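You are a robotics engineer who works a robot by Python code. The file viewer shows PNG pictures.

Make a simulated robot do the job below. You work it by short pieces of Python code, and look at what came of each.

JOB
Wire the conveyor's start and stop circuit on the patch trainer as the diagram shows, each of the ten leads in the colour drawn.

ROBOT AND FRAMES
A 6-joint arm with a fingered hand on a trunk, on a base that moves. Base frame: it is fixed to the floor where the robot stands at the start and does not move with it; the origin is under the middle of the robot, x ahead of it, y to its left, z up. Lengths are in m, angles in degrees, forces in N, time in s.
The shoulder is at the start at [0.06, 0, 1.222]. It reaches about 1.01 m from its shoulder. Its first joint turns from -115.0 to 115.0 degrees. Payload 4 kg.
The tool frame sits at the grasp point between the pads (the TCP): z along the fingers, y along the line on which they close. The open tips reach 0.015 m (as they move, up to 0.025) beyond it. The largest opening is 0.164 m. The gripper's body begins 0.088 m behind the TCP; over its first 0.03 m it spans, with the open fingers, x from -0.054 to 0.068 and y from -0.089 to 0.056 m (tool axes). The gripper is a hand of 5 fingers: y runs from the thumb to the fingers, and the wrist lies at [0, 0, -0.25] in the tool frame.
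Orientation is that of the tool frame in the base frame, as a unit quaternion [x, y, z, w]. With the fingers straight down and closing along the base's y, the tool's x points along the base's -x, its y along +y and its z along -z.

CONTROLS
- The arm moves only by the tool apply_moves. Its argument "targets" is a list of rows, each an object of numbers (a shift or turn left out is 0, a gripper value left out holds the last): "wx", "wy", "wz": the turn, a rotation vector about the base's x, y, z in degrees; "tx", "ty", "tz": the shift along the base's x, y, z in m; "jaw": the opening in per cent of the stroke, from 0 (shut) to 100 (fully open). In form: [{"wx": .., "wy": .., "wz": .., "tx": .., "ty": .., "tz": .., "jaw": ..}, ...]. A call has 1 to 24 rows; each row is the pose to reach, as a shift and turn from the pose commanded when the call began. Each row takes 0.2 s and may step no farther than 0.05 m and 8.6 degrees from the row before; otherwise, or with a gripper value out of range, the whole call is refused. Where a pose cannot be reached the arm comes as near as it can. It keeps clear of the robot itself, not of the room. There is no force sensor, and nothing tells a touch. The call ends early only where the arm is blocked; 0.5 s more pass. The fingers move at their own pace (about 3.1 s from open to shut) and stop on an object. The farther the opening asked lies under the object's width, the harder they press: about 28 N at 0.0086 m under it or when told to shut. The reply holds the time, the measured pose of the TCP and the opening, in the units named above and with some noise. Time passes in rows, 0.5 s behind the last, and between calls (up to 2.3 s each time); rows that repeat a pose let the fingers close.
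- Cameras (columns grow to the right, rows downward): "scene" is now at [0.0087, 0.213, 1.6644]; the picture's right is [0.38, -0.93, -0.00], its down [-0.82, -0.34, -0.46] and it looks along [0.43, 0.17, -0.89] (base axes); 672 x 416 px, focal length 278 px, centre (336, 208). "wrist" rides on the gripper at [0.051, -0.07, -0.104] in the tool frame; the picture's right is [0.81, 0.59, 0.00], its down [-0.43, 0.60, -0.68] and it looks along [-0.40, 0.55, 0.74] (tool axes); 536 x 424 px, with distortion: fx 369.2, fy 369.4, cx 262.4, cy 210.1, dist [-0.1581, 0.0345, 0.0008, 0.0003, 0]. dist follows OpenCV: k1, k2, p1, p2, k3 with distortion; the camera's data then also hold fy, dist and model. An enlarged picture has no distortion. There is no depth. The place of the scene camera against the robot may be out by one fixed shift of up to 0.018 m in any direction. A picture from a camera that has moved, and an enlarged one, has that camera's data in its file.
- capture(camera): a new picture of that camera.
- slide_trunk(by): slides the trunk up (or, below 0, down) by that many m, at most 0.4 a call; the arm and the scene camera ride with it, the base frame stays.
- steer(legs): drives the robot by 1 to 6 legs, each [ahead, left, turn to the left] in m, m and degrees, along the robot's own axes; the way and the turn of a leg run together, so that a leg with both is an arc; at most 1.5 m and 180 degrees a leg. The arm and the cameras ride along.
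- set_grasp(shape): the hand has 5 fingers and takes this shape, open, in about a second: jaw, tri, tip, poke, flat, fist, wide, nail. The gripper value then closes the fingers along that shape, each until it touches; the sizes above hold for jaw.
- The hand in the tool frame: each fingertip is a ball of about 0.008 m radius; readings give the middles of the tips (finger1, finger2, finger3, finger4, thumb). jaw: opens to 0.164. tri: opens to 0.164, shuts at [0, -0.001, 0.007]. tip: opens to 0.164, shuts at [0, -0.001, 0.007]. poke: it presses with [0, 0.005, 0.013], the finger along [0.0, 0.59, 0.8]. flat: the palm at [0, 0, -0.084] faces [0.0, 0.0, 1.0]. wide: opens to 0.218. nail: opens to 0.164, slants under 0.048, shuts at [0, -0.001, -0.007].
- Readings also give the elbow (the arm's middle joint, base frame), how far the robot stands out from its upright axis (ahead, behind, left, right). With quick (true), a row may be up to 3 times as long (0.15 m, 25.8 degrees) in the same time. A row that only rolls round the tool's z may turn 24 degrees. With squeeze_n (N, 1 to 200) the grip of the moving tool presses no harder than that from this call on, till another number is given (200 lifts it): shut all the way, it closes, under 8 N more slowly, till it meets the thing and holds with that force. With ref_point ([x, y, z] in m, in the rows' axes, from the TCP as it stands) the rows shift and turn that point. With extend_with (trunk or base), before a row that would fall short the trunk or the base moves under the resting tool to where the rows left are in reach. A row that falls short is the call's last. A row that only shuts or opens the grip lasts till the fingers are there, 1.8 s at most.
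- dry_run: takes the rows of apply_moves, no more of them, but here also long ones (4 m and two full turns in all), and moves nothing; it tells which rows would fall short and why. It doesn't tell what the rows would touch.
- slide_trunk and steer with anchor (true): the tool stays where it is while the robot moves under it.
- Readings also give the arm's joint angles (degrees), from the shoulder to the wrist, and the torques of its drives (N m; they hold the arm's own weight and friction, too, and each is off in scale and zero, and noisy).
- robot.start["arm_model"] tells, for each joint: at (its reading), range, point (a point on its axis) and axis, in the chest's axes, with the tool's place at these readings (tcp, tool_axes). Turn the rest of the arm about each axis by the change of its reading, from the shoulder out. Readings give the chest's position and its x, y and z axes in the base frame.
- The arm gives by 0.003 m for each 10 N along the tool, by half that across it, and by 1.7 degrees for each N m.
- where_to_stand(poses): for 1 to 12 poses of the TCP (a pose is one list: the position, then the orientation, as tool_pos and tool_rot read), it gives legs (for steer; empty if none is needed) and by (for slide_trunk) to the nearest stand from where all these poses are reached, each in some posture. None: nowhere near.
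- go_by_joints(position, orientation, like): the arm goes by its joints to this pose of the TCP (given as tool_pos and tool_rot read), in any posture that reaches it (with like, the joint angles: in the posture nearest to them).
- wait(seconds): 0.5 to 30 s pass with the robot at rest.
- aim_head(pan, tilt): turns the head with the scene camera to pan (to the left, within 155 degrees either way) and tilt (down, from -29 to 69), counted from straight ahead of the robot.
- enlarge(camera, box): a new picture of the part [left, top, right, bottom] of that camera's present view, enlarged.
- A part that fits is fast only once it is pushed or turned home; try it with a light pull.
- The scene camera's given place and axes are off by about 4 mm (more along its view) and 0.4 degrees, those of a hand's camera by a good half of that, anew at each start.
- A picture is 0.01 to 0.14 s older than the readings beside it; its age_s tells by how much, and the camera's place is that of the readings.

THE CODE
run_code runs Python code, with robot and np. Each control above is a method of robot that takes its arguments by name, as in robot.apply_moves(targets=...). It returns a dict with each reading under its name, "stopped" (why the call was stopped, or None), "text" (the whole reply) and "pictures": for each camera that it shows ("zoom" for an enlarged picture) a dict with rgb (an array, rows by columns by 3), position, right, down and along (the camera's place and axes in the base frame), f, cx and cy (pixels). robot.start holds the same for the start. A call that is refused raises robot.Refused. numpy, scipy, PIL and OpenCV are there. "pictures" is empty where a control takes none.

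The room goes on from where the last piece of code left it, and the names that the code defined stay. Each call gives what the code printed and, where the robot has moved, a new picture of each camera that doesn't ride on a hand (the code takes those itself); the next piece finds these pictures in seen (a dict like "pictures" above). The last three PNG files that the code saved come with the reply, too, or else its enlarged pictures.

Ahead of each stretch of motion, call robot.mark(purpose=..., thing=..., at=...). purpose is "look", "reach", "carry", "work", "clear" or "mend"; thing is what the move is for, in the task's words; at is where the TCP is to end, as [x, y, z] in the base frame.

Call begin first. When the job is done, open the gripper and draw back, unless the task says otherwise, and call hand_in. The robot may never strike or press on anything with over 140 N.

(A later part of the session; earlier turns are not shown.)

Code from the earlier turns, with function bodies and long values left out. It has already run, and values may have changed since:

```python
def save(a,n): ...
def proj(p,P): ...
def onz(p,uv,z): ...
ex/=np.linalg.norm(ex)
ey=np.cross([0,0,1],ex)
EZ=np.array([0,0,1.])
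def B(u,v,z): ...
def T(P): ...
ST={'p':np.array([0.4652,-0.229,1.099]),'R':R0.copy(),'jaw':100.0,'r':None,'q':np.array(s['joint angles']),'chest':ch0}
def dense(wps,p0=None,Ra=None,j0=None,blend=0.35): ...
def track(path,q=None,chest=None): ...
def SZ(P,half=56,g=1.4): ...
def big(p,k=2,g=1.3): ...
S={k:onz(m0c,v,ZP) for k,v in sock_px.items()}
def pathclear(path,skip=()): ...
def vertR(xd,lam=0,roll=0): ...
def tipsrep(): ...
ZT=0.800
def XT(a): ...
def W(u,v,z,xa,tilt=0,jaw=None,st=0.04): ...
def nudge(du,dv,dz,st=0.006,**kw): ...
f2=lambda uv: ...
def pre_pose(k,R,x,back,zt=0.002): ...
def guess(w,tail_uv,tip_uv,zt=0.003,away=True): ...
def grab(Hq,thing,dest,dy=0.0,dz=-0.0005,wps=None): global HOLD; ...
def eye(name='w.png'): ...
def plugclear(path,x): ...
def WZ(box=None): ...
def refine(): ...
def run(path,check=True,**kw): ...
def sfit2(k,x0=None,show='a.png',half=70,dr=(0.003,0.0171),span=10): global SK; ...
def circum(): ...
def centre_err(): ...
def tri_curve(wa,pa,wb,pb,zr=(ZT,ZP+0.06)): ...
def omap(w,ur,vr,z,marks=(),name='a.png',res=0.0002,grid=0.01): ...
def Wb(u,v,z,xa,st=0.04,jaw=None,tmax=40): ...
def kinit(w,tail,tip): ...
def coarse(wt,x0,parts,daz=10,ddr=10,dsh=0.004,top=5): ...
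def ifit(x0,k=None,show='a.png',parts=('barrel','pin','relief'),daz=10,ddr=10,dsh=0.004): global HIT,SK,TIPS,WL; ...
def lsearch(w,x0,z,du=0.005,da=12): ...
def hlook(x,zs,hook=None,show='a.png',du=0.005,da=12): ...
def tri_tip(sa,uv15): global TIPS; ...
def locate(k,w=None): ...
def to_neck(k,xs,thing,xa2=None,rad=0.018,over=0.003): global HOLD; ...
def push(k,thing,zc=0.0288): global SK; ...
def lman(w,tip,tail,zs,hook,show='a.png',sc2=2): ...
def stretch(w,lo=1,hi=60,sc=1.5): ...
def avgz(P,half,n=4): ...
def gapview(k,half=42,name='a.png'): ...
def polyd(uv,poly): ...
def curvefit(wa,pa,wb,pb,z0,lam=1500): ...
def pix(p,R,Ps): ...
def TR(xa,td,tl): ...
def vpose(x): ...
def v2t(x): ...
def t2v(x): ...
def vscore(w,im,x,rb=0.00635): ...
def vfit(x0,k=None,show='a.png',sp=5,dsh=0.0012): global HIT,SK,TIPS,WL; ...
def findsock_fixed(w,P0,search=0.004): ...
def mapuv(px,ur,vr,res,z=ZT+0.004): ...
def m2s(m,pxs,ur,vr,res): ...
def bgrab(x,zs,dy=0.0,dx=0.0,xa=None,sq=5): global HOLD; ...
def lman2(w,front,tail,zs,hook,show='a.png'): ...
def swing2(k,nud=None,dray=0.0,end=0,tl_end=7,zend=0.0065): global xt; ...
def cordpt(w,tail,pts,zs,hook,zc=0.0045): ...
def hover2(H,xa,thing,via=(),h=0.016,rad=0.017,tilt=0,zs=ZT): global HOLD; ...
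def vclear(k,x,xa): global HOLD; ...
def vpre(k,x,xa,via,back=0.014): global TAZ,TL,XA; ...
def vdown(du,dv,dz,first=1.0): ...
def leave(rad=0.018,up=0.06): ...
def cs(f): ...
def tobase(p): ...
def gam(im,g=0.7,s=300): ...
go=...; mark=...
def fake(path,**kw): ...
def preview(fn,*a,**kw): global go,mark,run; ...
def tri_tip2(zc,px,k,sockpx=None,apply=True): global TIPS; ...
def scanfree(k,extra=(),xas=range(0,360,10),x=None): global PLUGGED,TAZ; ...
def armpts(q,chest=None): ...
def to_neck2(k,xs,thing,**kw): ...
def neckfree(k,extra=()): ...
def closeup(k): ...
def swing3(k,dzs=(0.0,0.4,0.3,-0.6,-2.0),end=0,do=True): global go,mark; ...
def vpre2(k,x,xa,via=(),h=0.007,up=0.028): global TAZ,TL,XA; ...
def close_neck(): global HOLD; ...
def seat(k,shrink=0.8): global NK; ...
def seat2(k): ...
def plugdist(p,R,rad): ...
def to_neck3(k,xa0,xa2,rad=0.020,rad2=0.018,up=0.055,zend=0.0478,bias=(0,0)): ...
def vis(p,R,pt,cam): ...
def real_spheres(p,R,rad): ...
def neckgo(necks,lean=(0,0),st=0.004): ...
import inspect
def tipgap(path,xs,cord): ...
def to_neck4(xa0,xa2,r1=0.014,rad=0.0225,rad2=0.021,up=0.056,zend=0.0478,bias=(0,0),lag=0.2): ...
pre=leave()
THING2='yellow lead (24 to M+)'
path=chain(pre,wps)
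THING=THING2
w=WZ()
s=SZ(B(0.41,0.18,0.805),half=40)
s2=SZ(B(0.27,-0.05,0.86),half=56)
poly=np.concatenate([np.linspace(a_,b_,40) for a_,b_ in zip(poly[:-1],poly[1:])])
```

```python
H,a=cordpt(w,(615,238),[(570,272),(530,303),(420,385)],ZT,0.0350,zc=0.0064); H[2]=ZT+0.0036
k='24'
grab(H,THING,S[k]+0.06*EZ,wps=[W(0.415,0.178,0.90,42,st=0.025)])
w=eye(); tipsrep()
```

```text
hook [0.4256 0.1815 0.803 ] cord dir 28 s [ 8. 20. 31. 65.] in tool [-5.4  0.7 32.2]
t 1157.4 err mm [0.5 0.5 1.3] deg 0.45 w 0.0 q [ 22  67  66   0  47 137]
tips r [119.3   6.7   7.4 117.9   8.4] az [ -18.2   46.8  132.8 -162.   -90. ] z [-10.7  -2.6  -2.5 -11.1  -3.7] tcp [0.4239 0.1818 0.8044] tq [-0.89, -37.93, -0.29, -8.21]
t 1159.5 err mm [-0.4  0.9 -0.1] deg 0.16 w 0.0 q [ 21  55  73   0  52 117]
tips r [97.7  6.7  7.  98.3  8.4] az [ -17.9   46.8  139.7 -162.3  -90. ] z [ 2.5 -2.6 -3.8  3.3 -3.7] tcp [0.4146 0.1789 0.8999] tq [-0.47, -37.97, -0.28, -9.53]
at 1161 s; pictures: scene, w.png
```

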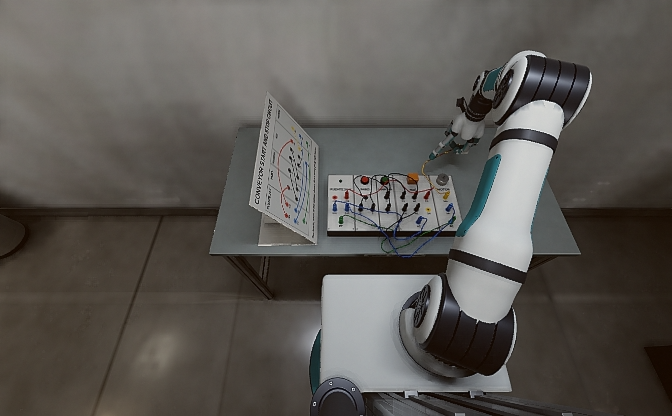

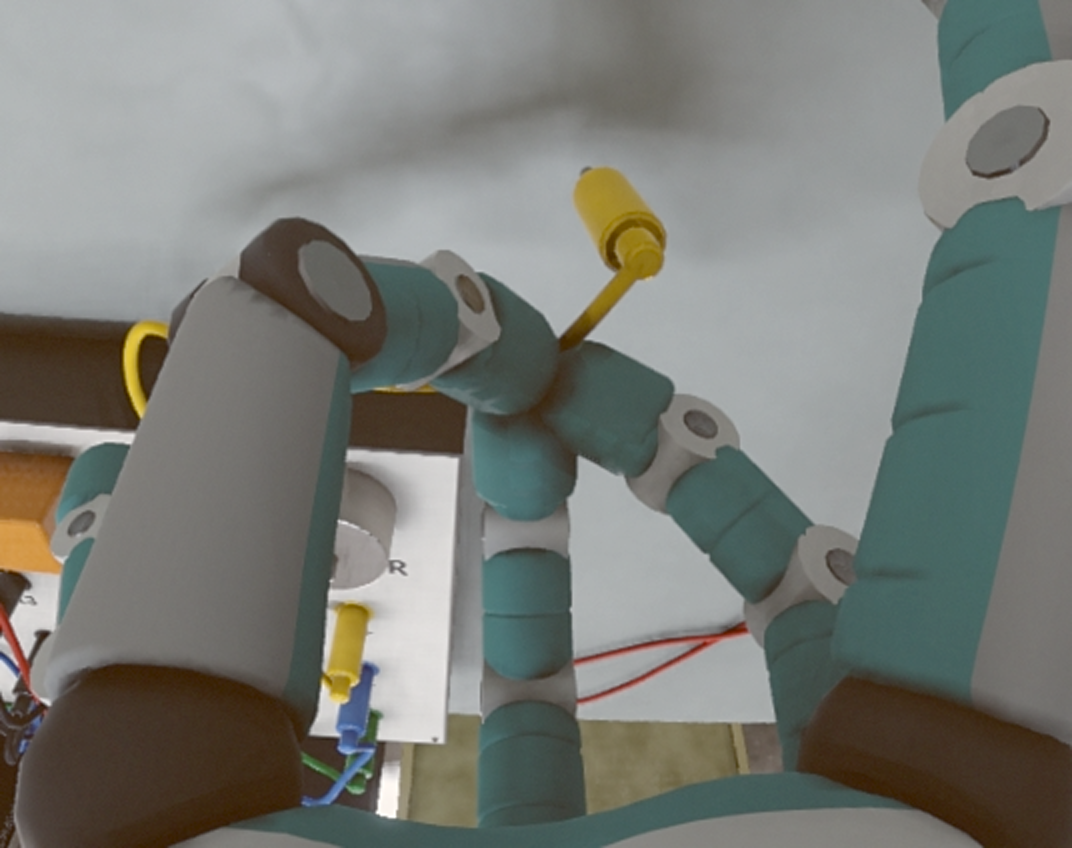

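```python
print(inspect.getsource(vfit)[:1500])
xt=vfit(guess(w,f2((646,266)),f2((586,170)),0.010,True),sp=5)
print([(xa,vclear(k,xt,xa)[0][:3]) for xa in range(0,360,10) if vclear(k,xt,xa)[0][0]>0.002])
neckfree(k)
```

```text
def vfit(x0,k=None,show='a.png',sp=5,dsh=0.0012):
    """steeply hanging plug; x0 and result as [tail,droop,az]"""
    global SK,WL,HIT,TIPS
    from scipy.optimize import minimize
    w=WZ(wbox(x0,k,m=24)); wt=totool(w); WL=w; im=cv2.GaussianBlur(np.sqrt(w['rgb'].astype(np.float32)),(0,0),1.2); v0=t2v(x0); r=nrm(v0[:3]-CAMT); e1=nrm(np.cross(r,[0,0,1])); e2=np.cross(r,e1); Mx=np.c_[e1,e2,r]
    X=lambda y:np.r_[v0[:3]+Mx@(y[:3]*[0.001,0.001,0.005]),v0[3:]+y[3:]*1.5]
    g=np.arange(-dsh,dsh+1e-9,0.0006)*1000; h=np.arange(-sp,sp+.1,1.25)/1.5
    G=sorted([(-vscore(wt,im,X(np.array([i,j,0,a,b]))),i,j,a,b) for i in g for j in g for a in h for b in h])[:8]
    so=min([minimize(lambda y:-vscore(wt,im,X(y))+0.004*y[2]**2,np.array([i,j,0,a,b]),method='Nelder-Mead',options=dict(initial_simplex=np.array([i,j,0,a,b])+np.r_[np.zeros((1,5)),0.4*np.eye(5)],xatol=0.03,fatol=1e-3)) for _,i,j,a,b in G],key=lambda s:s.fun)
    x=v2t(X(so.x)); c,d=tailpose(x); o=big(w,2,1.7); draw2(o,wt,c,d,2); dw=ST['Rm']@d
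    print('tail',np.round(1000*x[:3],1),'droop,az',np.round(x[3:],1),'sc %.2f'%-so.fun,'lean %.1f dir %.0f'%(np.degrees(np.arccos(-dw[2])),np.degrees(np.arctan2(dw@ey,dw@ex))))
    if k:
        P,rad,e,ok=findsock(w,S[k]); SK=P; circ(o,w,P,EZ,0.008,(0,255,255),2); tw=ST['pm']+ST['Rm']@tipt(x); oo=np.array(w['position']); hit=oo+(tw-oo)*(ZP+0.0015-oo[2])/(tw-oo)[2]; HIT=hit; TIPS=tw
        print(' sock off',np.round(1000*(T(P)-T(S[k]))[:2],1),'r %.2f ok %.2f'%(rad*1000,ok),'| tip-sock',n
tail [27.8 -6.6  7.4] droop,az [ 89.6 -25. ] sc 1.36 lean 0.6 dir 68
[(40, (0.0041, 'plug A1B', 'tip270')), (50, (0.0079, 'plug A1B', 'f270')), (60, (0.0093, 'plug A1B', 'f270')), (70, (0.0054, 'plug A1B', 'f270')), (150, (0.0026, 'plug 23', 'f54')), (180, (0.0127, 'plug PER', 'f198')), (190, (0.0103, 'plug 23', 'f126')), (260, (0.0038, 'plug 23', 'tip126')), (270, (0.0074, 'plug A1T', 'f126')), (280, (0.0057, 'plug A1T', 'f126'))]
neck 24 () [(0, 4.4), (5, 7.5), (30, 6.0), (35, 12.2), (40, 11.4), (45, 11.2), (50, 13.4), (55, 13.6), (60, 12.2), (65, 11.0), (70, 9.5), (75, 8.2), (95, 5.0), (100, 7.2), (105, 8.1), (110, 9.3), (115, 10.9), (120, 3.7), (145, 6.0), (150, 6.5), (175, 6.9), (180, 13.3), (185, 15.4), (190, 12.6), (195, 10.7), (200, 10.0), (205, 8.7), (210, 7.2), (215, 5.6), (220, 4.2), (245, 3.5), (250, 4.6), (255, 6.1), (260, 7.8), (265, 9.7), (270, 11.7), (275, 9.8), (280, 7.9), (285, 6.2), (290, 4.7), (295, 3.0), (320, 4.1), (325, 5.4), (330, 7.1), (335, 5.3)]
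at 1164 s; pictures: a.png
```

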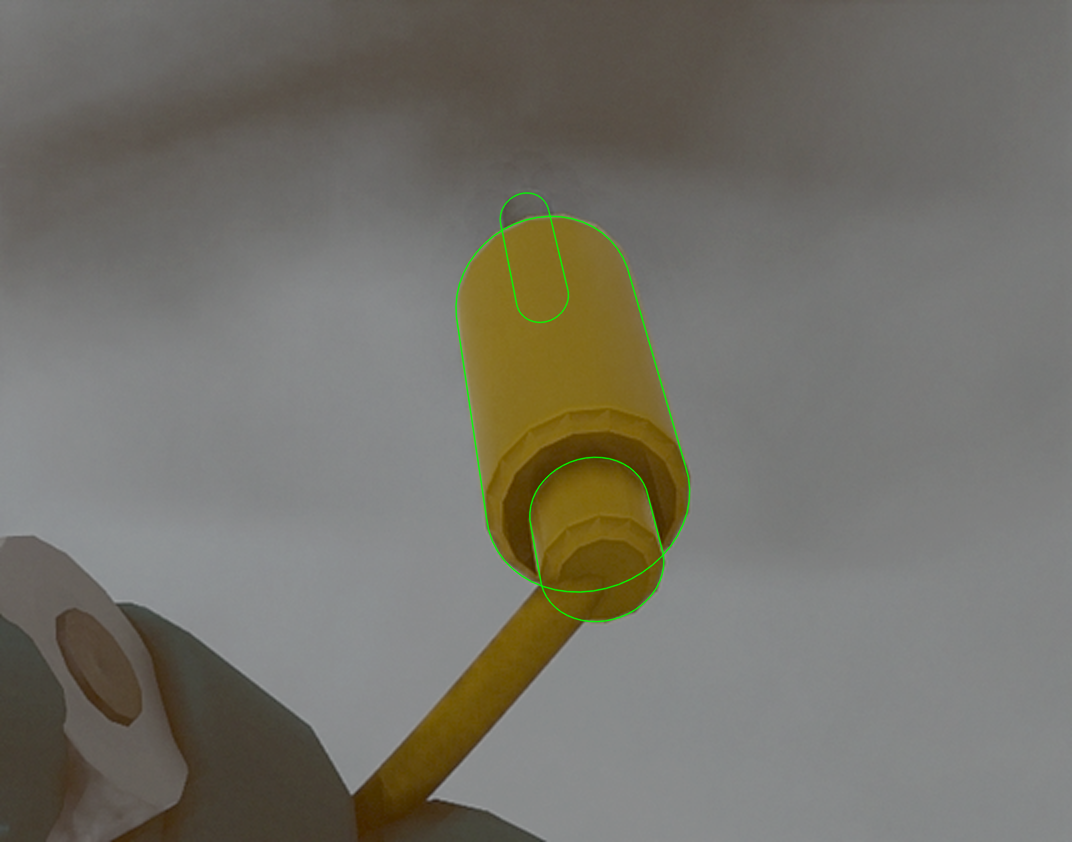

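```python
via=[W(0.385,0.175,0.96,80),W(0.32,0.145,0.985,140),W(0.28,0.08,0.99,205),W(0.285,0.01,0.985,260)]
R1=vertR(XT(270)); x_=xt.copy(); x_[3]=90; P1=pre_pose(k,R1,x_,0.0)+EZ*0.007
path=dense(via+[(P1+EZ*0.04,R1,None,0.018),(P1,R1,None,0.01)])
print(np.round(T(P1),4),len(path),track(path)[1:],pathclear(path),plugclear(path,xt))
print([round(np.linalg.norm(p_-S['M+']-0.038*EZ),3) for p_,_,_ in path])
```

```text
[ 0.2914 -0.0118  0.9129] 35 (np.float64(7.942299006156816), np.float64(25.151381954913333)) [((0.0216, 'plug 23', 'tip270'), 34), ((0.0298, 'plug 23', 'tip270'), 33)] [(0.007, 'box', 34), (0.0168, 'box', 33)]
[np.float64(0.178), np.float64(0.179), np.float64(0.18), np.float64(0.182), np.float64(0.182), np.float64(0.182), np.float64(0.181), np.float64(0.179), np.float64(0.177), np.float64(0.176), np.float64(0.176), np.float64(0.175), np.float64(0.173), np.float64(0.171), np.float64(0.168), np.float64(0.165), np.float64(0.162), np.float64(0.159), np.float64(0.157), np.float64(0.155), np.float64(0.152), np.float64(0.149), np.float64(0.146), np.float64(0.141), np.float64(0.138), np.float64(0.134), np.float64(0.132), np.float64(0.129), np.float64(0.123), np.float64(0.112), np.float64(0.102), np.float64(0.095), np.float64(0.089), np.float64(0.084), np.float64(0.08)]
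at 1164 s; pictures: none, as the robot has not moved
```

```python
vpre2(k,xt,270,via,h=0.007,up=0.04)
w=eye(); s2=SZ(B(0.31,0.03,0.87),half=56); save(big(s2,1.6,1.5),'b.png')
```

```text
[ 0.2914 -0.0118  0.9129] 35 (np.float64(7.942299006156816), np.float64(25.151381954913333)) [((0.0216, 'plug 23', 'tip270'), 34), ((0.0298, 'plug 23', 'tip270'), 33)] [(0.007, 'box', 34), (0.0168, 'box', 33)]
t 1172.8 err mm [ 0.8 -0.8  2. ] deg 0.30 w 0.0 q [  15   28  122    0   30 -105]
at 1174 s; pictures: scene, w.png, b.png
```

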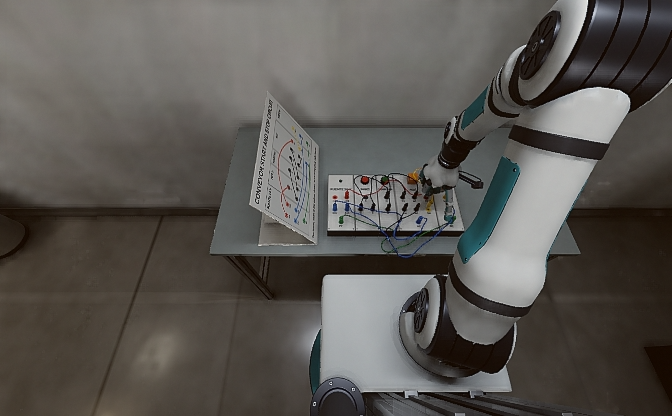

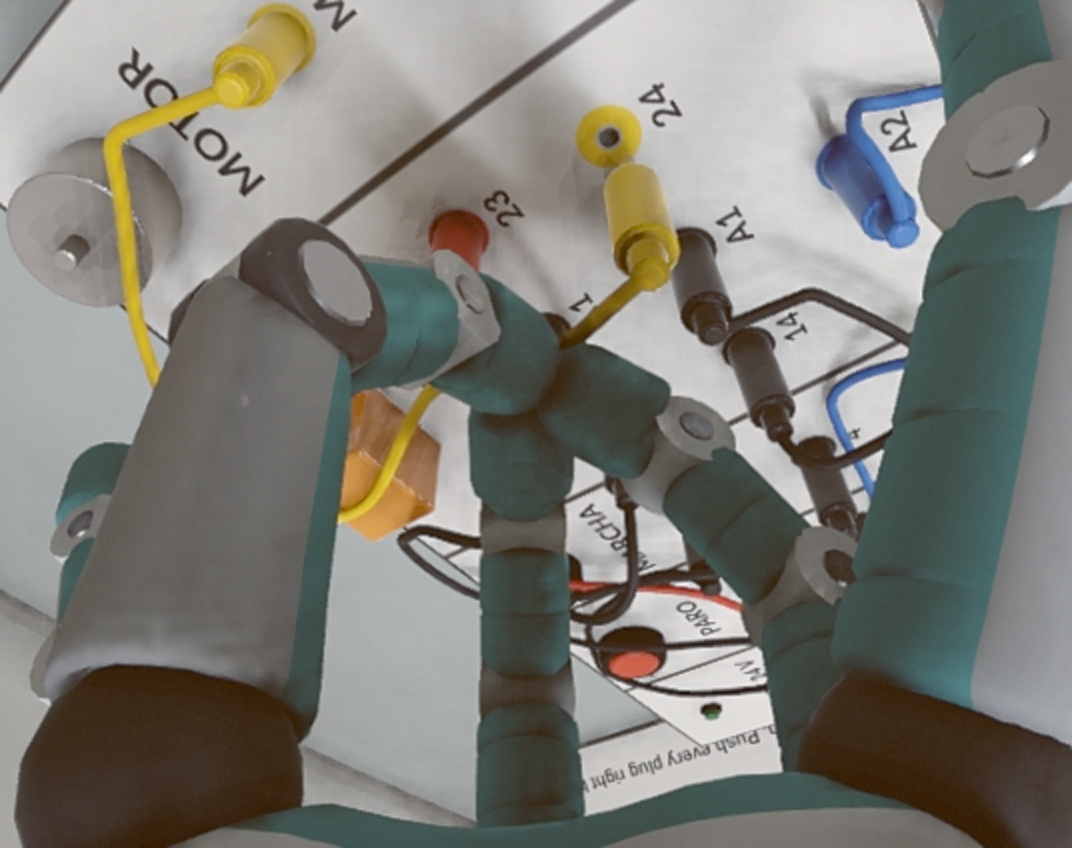

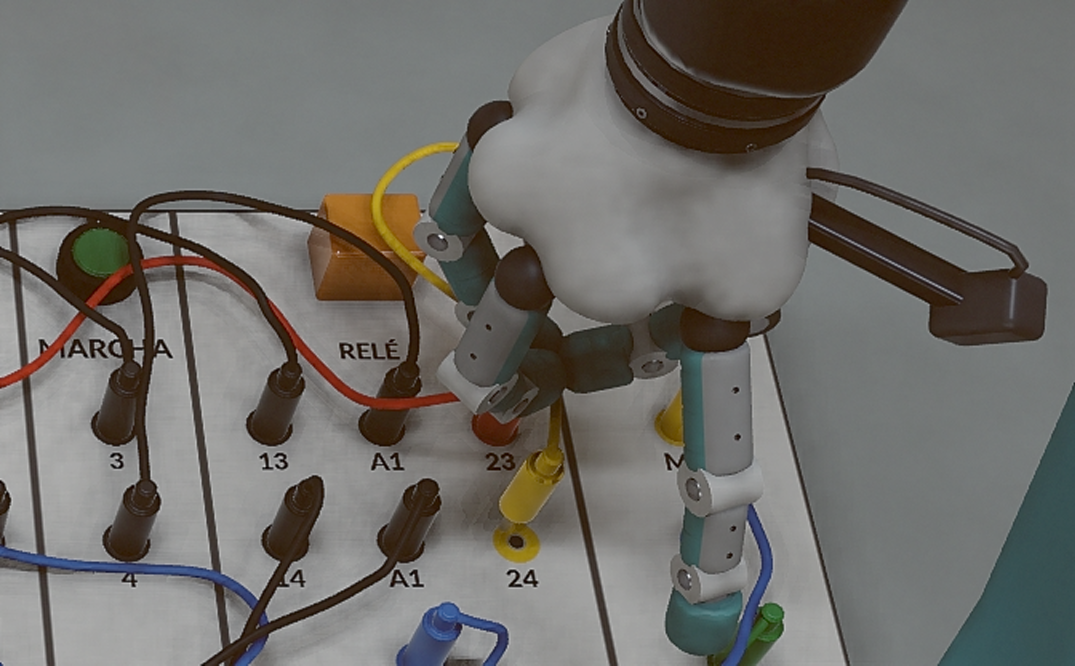

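```python
xt=vfit(guess(w,f2((652,276)),f2((624,158)),xt[2],True),k,sp=5); closeup(k)
```

```text
tail [26.4 -0.4 12.7] droop,az [ 86.8 163. ] sc 1.45 lean 3.0 dir 106
 sock off [-0.5  0.3] r 8.05 ok 0.64 | tip-sock [-5.7  2.8  5.9] ray hit-sock [-7.6  3.5] tcp-sock [-5.3 26.7 70.4]
at 1174 s; pictures: a.png, b.png
```

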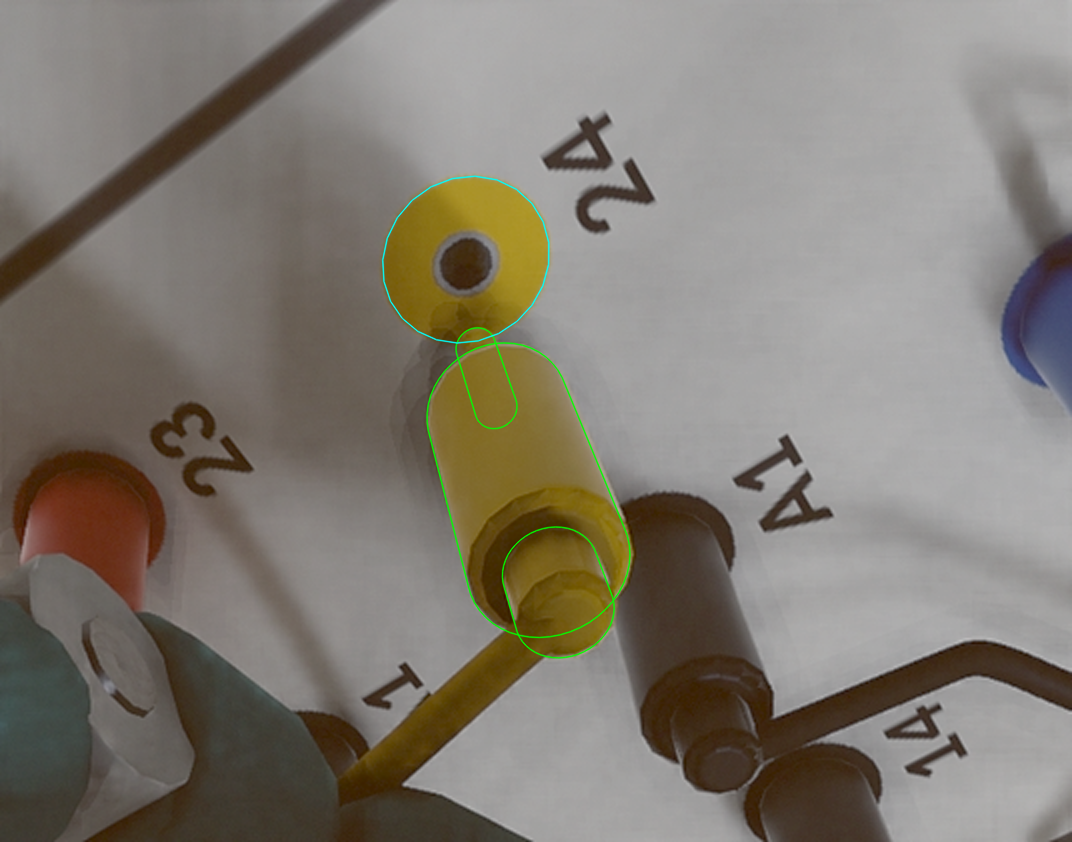

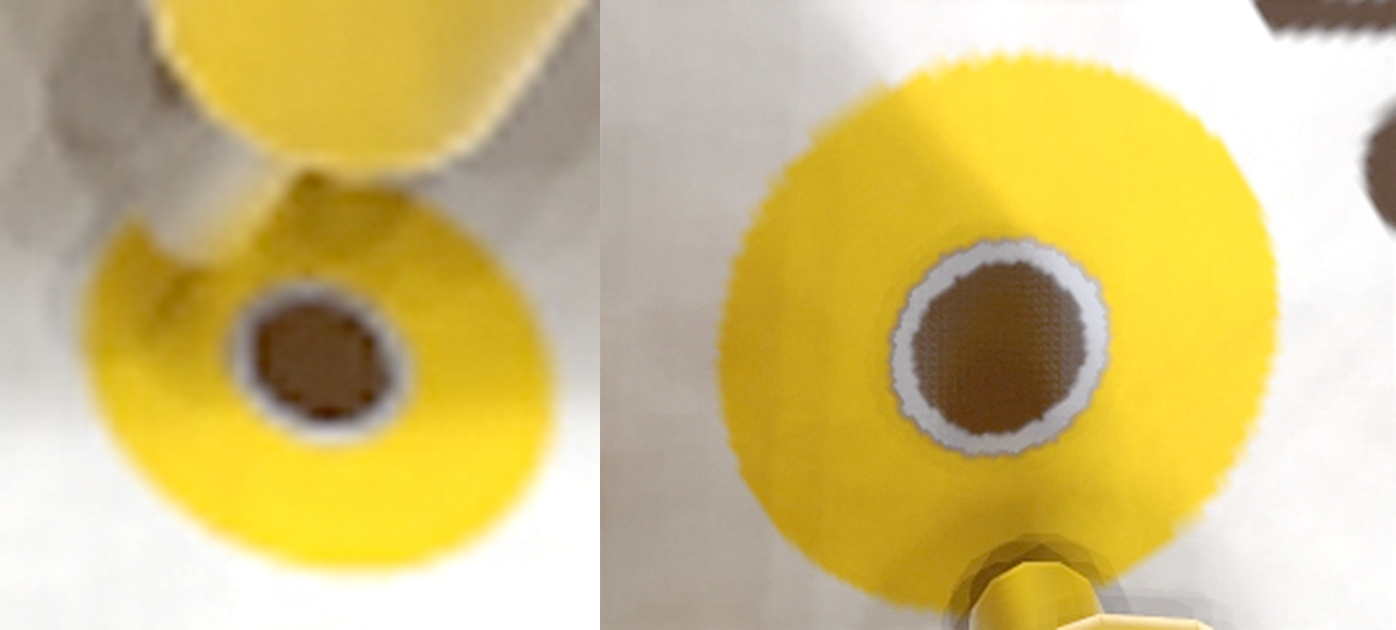

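```python
def tri_cu(k,tip,sock,apply=True):
    zc=SZ(S[k]+np.array([0,0,0.012]),half=16); cx_,cy_=np.round(proj(zc,S[k])).astype(int); f=lambda p:np.array([cx_-50+(p[0]+.5)/6-.5,cy_-60+(p[1]+.5)/6-.5])
    return tri_tip2(zc,f(tip),k,f(sock),apply)
tri_cu(k,(192,212),(320,362),apply=False)
```

```text
scene [-5.6  2.7  5.7] wrist [-5.7  2.8  5.8] dray mm 0.1
at 1174 s; pictures: 2790_zoom.png
```

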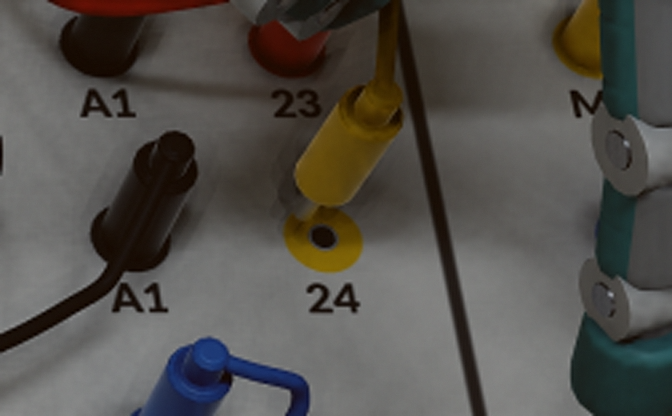

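```python
mark('work',THING,ST['p']+0.001*(5.7*ex-2.8*ey-8*EZ))
nudge(5.9,-2.9,-1.5,st=0.004); xt=vfit(xt,k,sp=4); closeup(k)
```

```text
t 1175.1 err mm [1.  0.2 1.3] deg 0.27 w 0.0 q [  16   28  122    0   30 -106]
tail [26.6 -0.2 12.3] droop,az [ 89.4 141.9] sc 1.47 lean 0.4 dir 138
 sock off [-1.2  0.7] r 8.14 ok 0.50 | tip-sock [ 1.3 -2.1  4. ] ray hit-sock [ 0.3 -1.7] tcp-sock [ 1.4 24.4 68.2]
at 1177 s; pictures: scene, a.png, b.png
```

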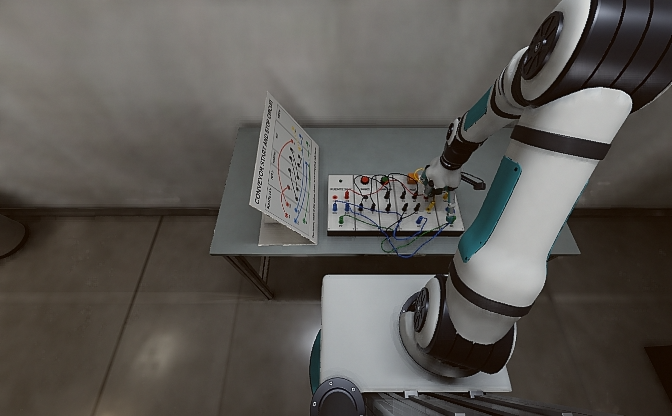

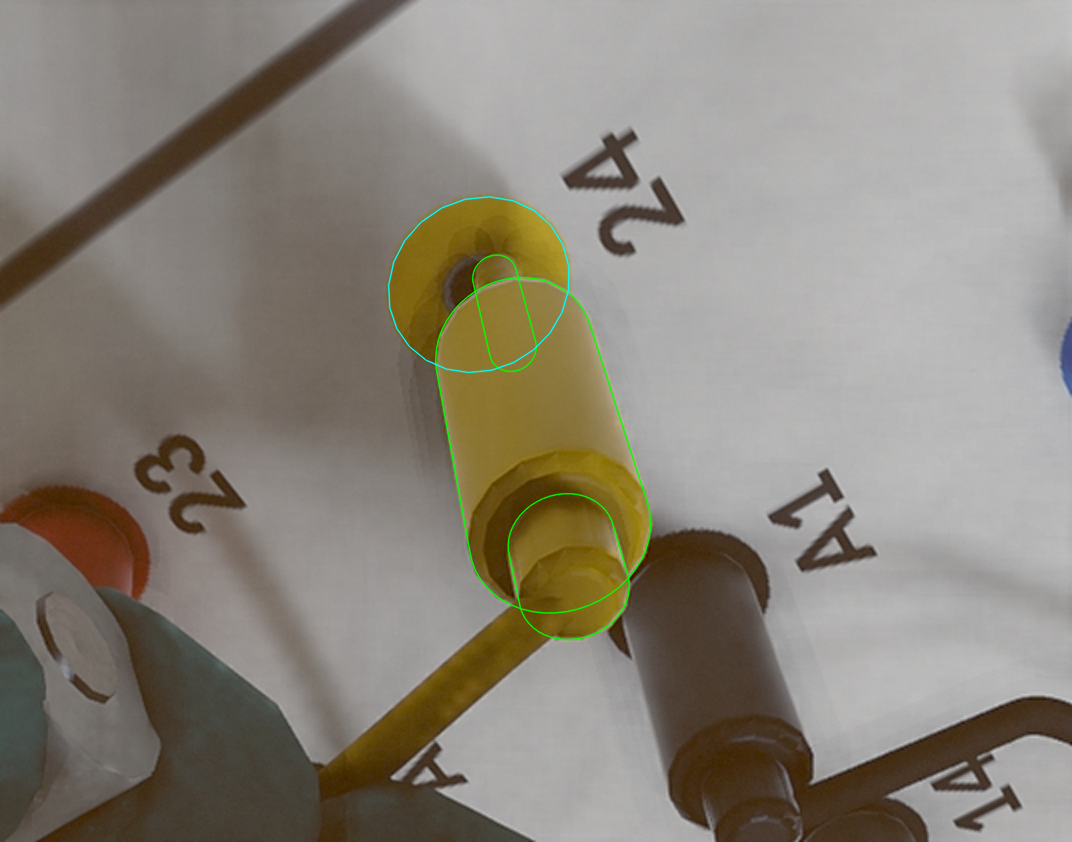

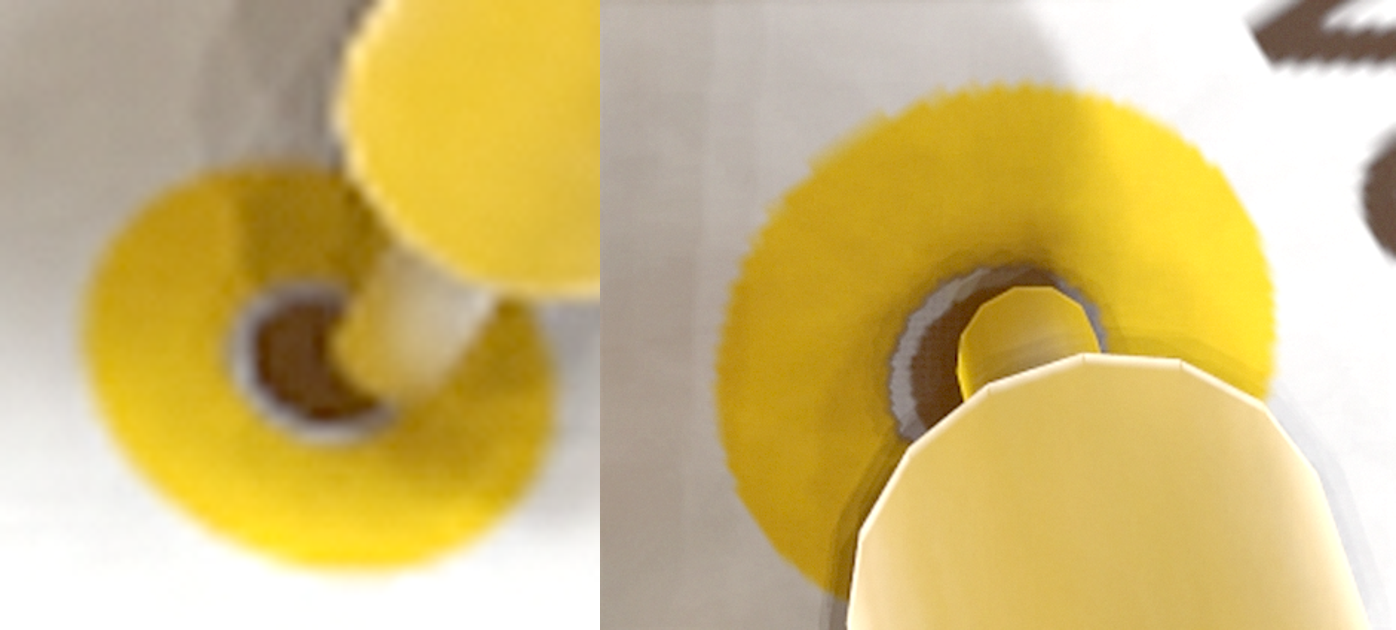

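```python
for i in range(3): xt=vfit(xt,k,sp=3,show=None)
closeup(k)
```

```text
tail [26.6 -0.2 12.4] droop,az [ 88.5 161.1] sc 1.48 lean 1.3 dir 108
 sock off [-1.1  0.7] r 8.13 ok 0.46 | tip-sock [ 1.2 -1.2  3.9] ray hit-sock [ 0.2 -0.9] tcp-sock [ 1.4 24.4 68.2]
tail [26.8 -0.7 11.4] droop,az [ 88.4 157.7] sc 1.48 lean 1.4 dir 112
 sock off [-1.1  0.7] r 8.12 ok 0.49 | tip-sock [ 1.6 -1.3  4.9] ray hit-sock [ 0.2 -0.8] tcp-sock [ 1.4 24.4 68.2]
tail [26.7 -0.7 11.6] droop,az [ 88.5 156.3] sc 1.49 lean 1.3 dir 114
 sock off [-1.2  0.7] r 8.14 ok 0.49 | tip-sock [ 1.6 -1.3  4.7] ray hit-sock [ 0.2 -0.9] tcp-sock [ 1.4 24.4 68.2]
at 1177 s; pictures: b.png
```

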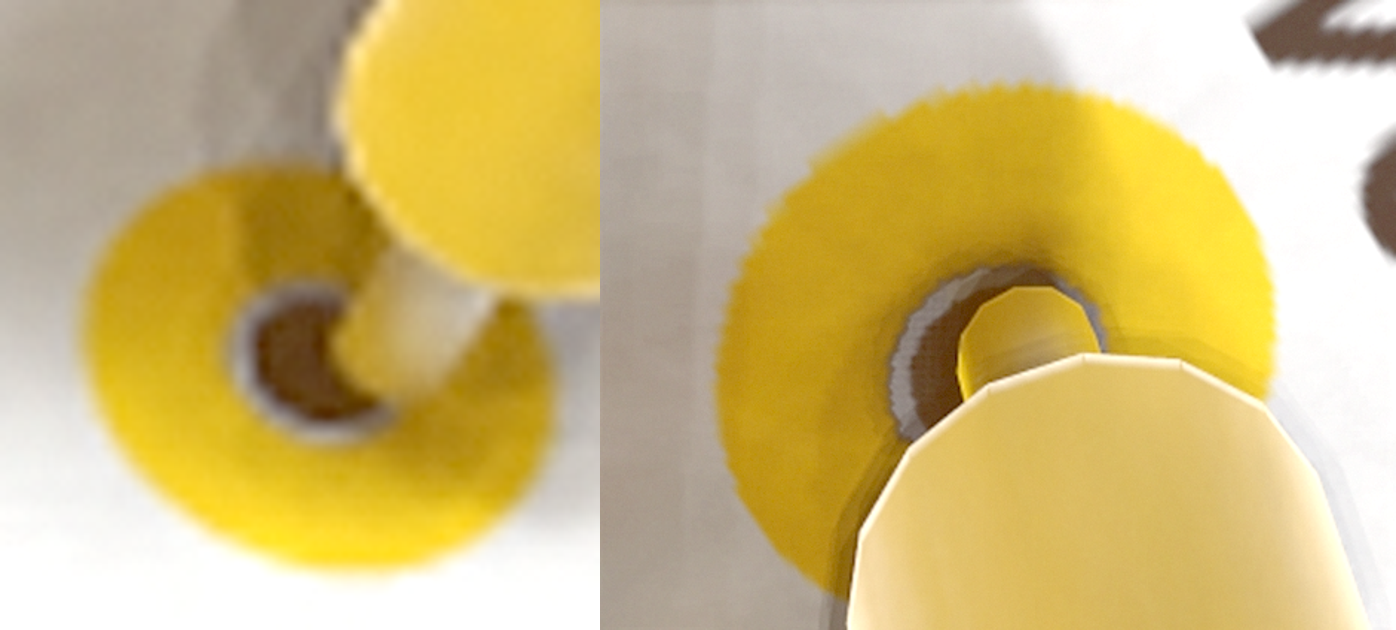

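```python
p0=ST['p'].copy(); d_=0.001*(-1.6*ex+1.2*ey)
go([(p0+d_-0.0005*EZ,ST['R'],None,0.0015),(p0+d_-0.0065*EZ,ST['R'],None,0.002)])
xt=vfit(xt,k,sp=5); closeup(k)
```

```text
t 1177.9 err mm [-0.2 -0.5  0. ] deg 0.30 w 0.0 q [  16   29  122    0   29 -105]
tail [28.2  0.2  8.3] droop,az [ 87.4 153.5] sc 1.49 lean 2.3 dir 117
 sock off [-0.1 -0.1] r 8.08 ok 0.49 | tip-sock [-3.6 -0.8  0.3] ray hit-sock [-3.  -0.9] tcp-sock [-2.4 25.7 60.5]
at 1178 s; pictures: scene, a.png, b.png
```

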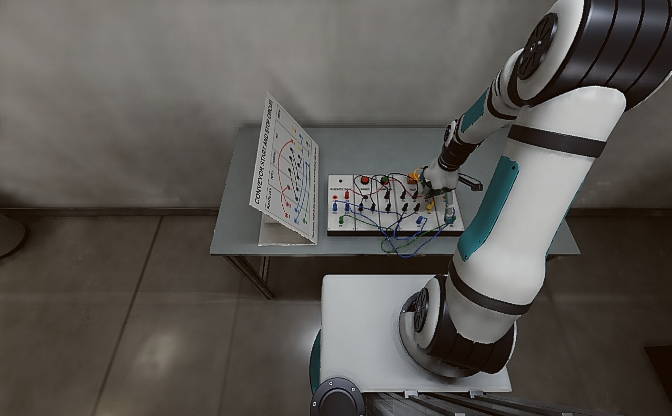

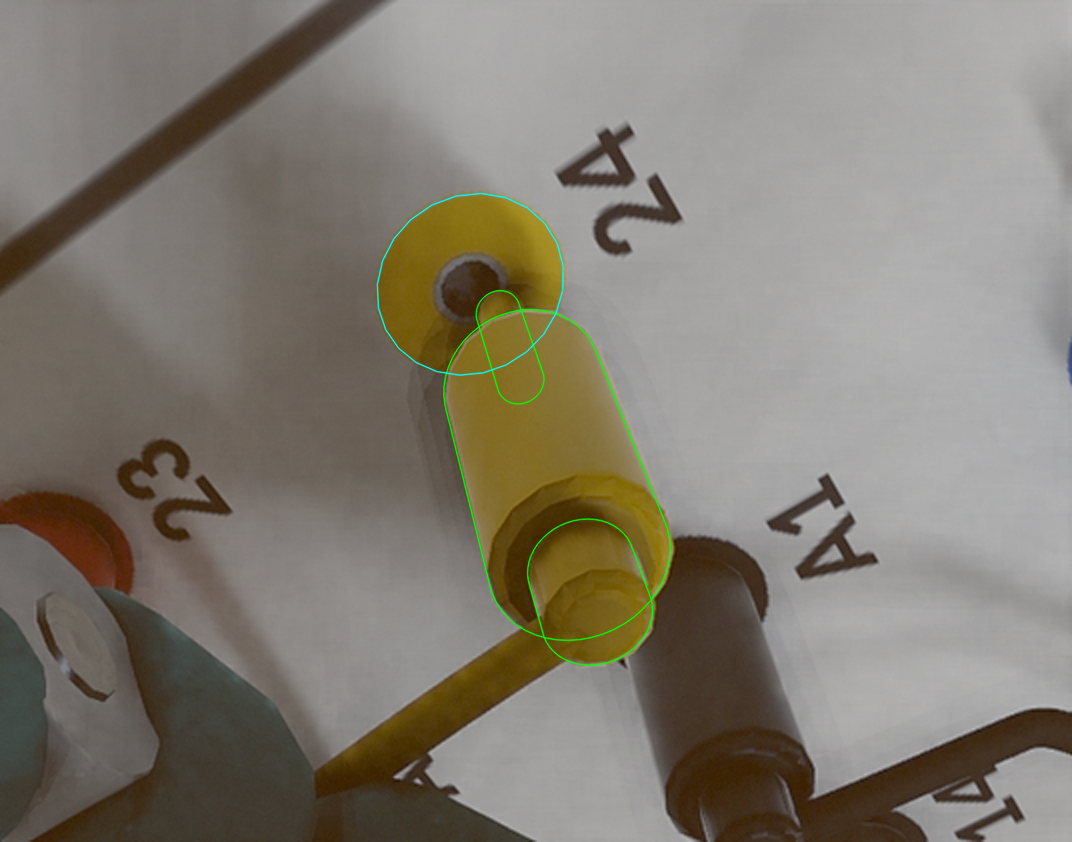

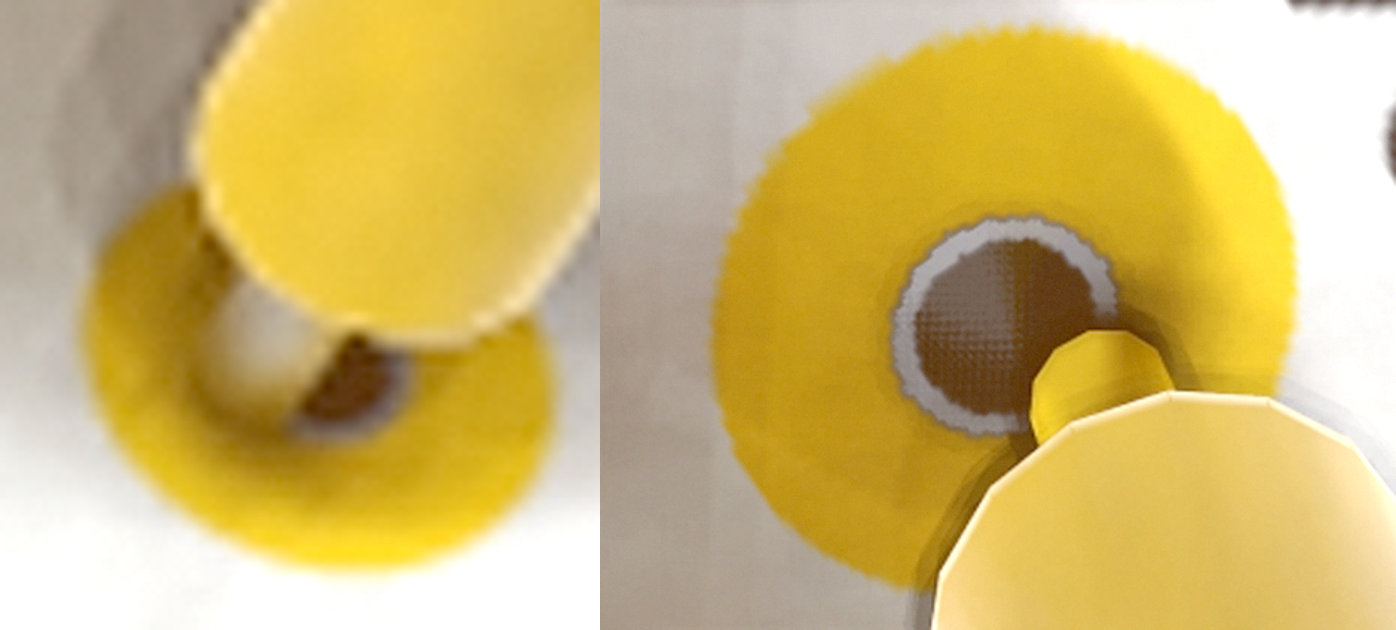

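```python
mark('mend',THING,ST['p']+0.001*(1.3*ex))
p0=ST['p'].copy()
go([(p0+0.0062*EZ+0.001*(0.5*ex),ST['R'],None,0.003),(p0+0.0078*EZ+0.001*(1.4*ex),ST['R'],None,0.0016)])
for i in range(2): xt=vfit(xt,k,sp=5,dsh=0.0024)
closeup(k)
```

```text
t 1179.0 err mm [-0.6  0.2  0.9] deg 0.37 w 0.0 q [  16   28  122    0   30 -106]
tail [26.7  0.1 12.6] droop,az [ 88.7 175.5] sc 1.48 lean 1.0 dir 85
 sock off [-1.   0.1] r 8.07 ok 0.57 | tip-sock [-0.5  0.4  4.7] ray hit-sock [-1.8  0.8] tcp-sock [-0.4 26.2 69.1]
tail [26.7  0.  12.3] droop,az [ 88.8 179.2] sc 1.48 lean 0.9 dir 79
 sock off [-1.   0.1] r 8.06 ok 0.56 | tip-sock [-0.3  0.3  5. ] ray hit-sock [-1.8  0.8] tcp-sock [-0.4 26.2 69.1]
at 1180 s; pictures: scene, a.png, b.png
```

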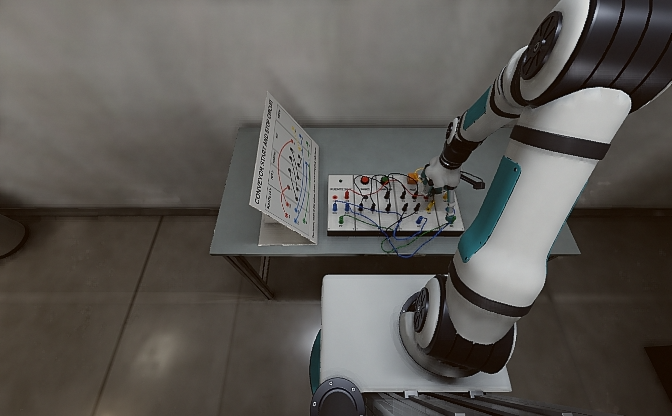

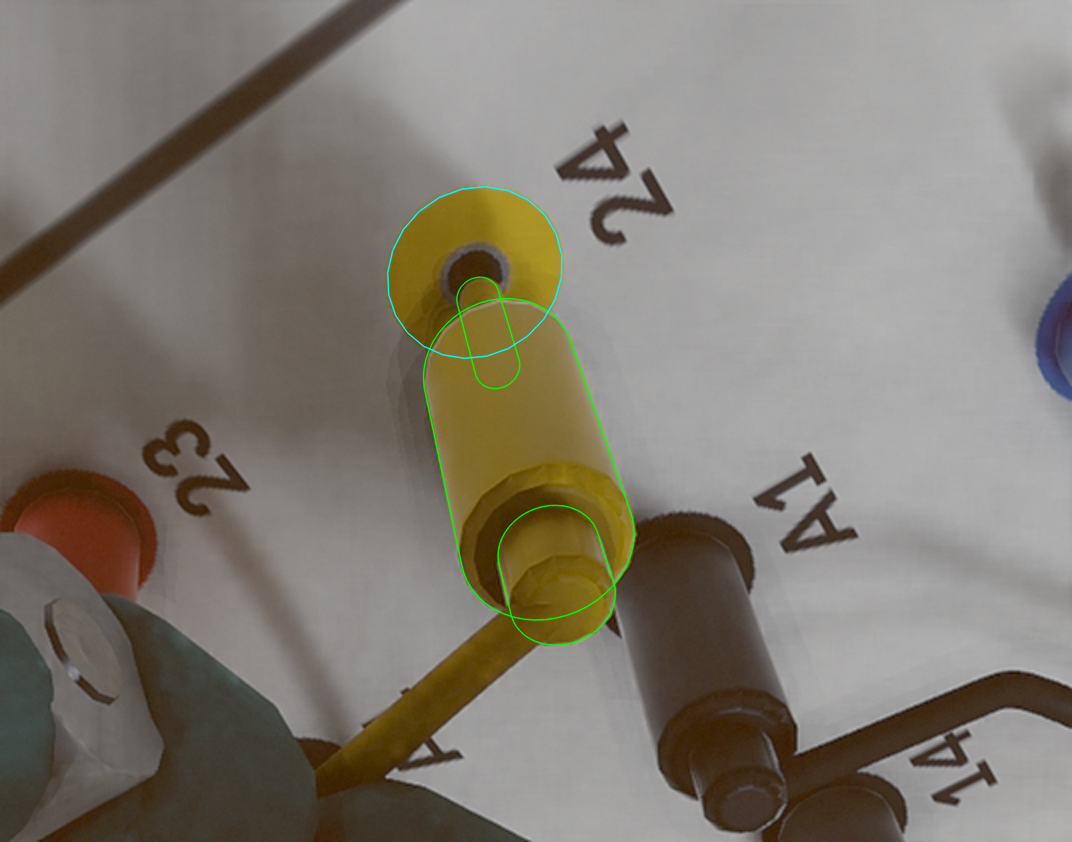

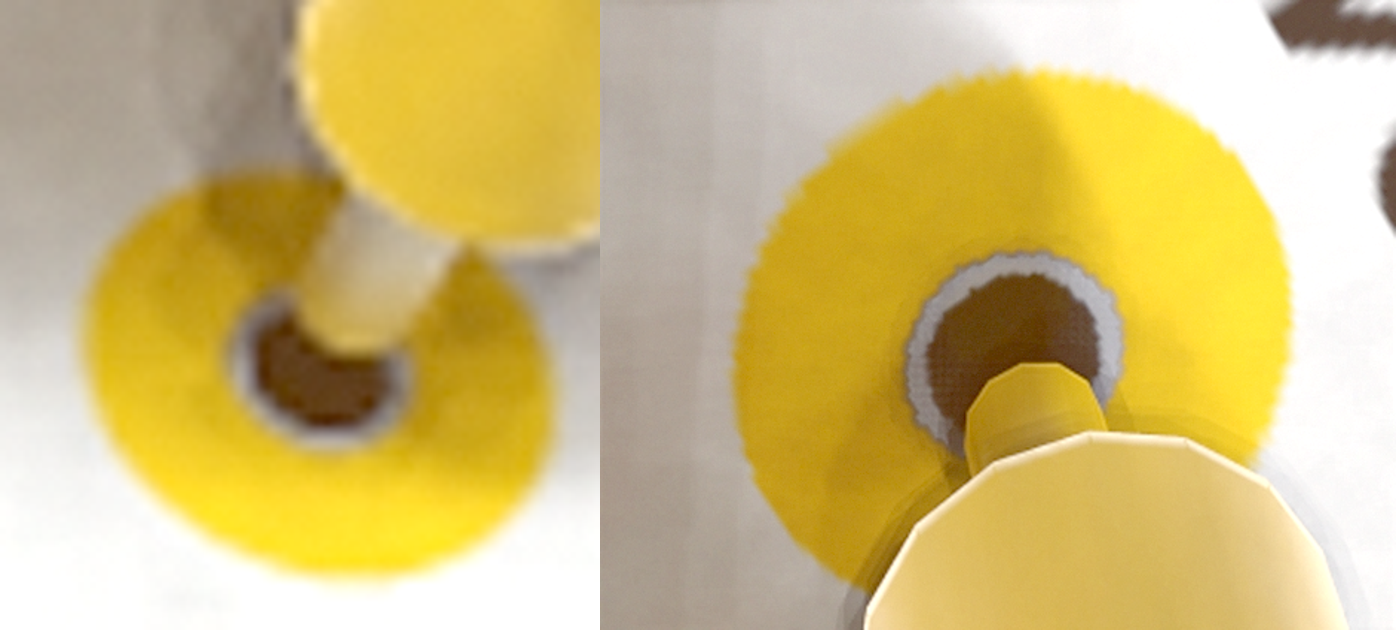

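```python
mark('work',THING,ST['p']-0.008*EZ)
nudge(0.9,-0.2,-7.5,st=0.0025)
xt=vfit(xt,k,sp=5,dsh=0.0024); closeup(k)
```

```text
t 1181.2 err mm [-1.  -0.4  0.3] deg 0.38 w 0.0 q [  16   29  122    0   29 -106]
tail [27.  -0.  11.7] droop,az [  87.7 -173.7] sc 1.49 lean 2.0 dir 78
 sock off [-0.4 -0. ] r 8.08 ok 0.50 | tip-sock [-0.1  0.3 -2.4] ray hit-sock [ 1.6 -0.3] tcp-sock [-0.6 25.5 61. ]
at 1181 s; pictures: scene, a.png, b.png
```

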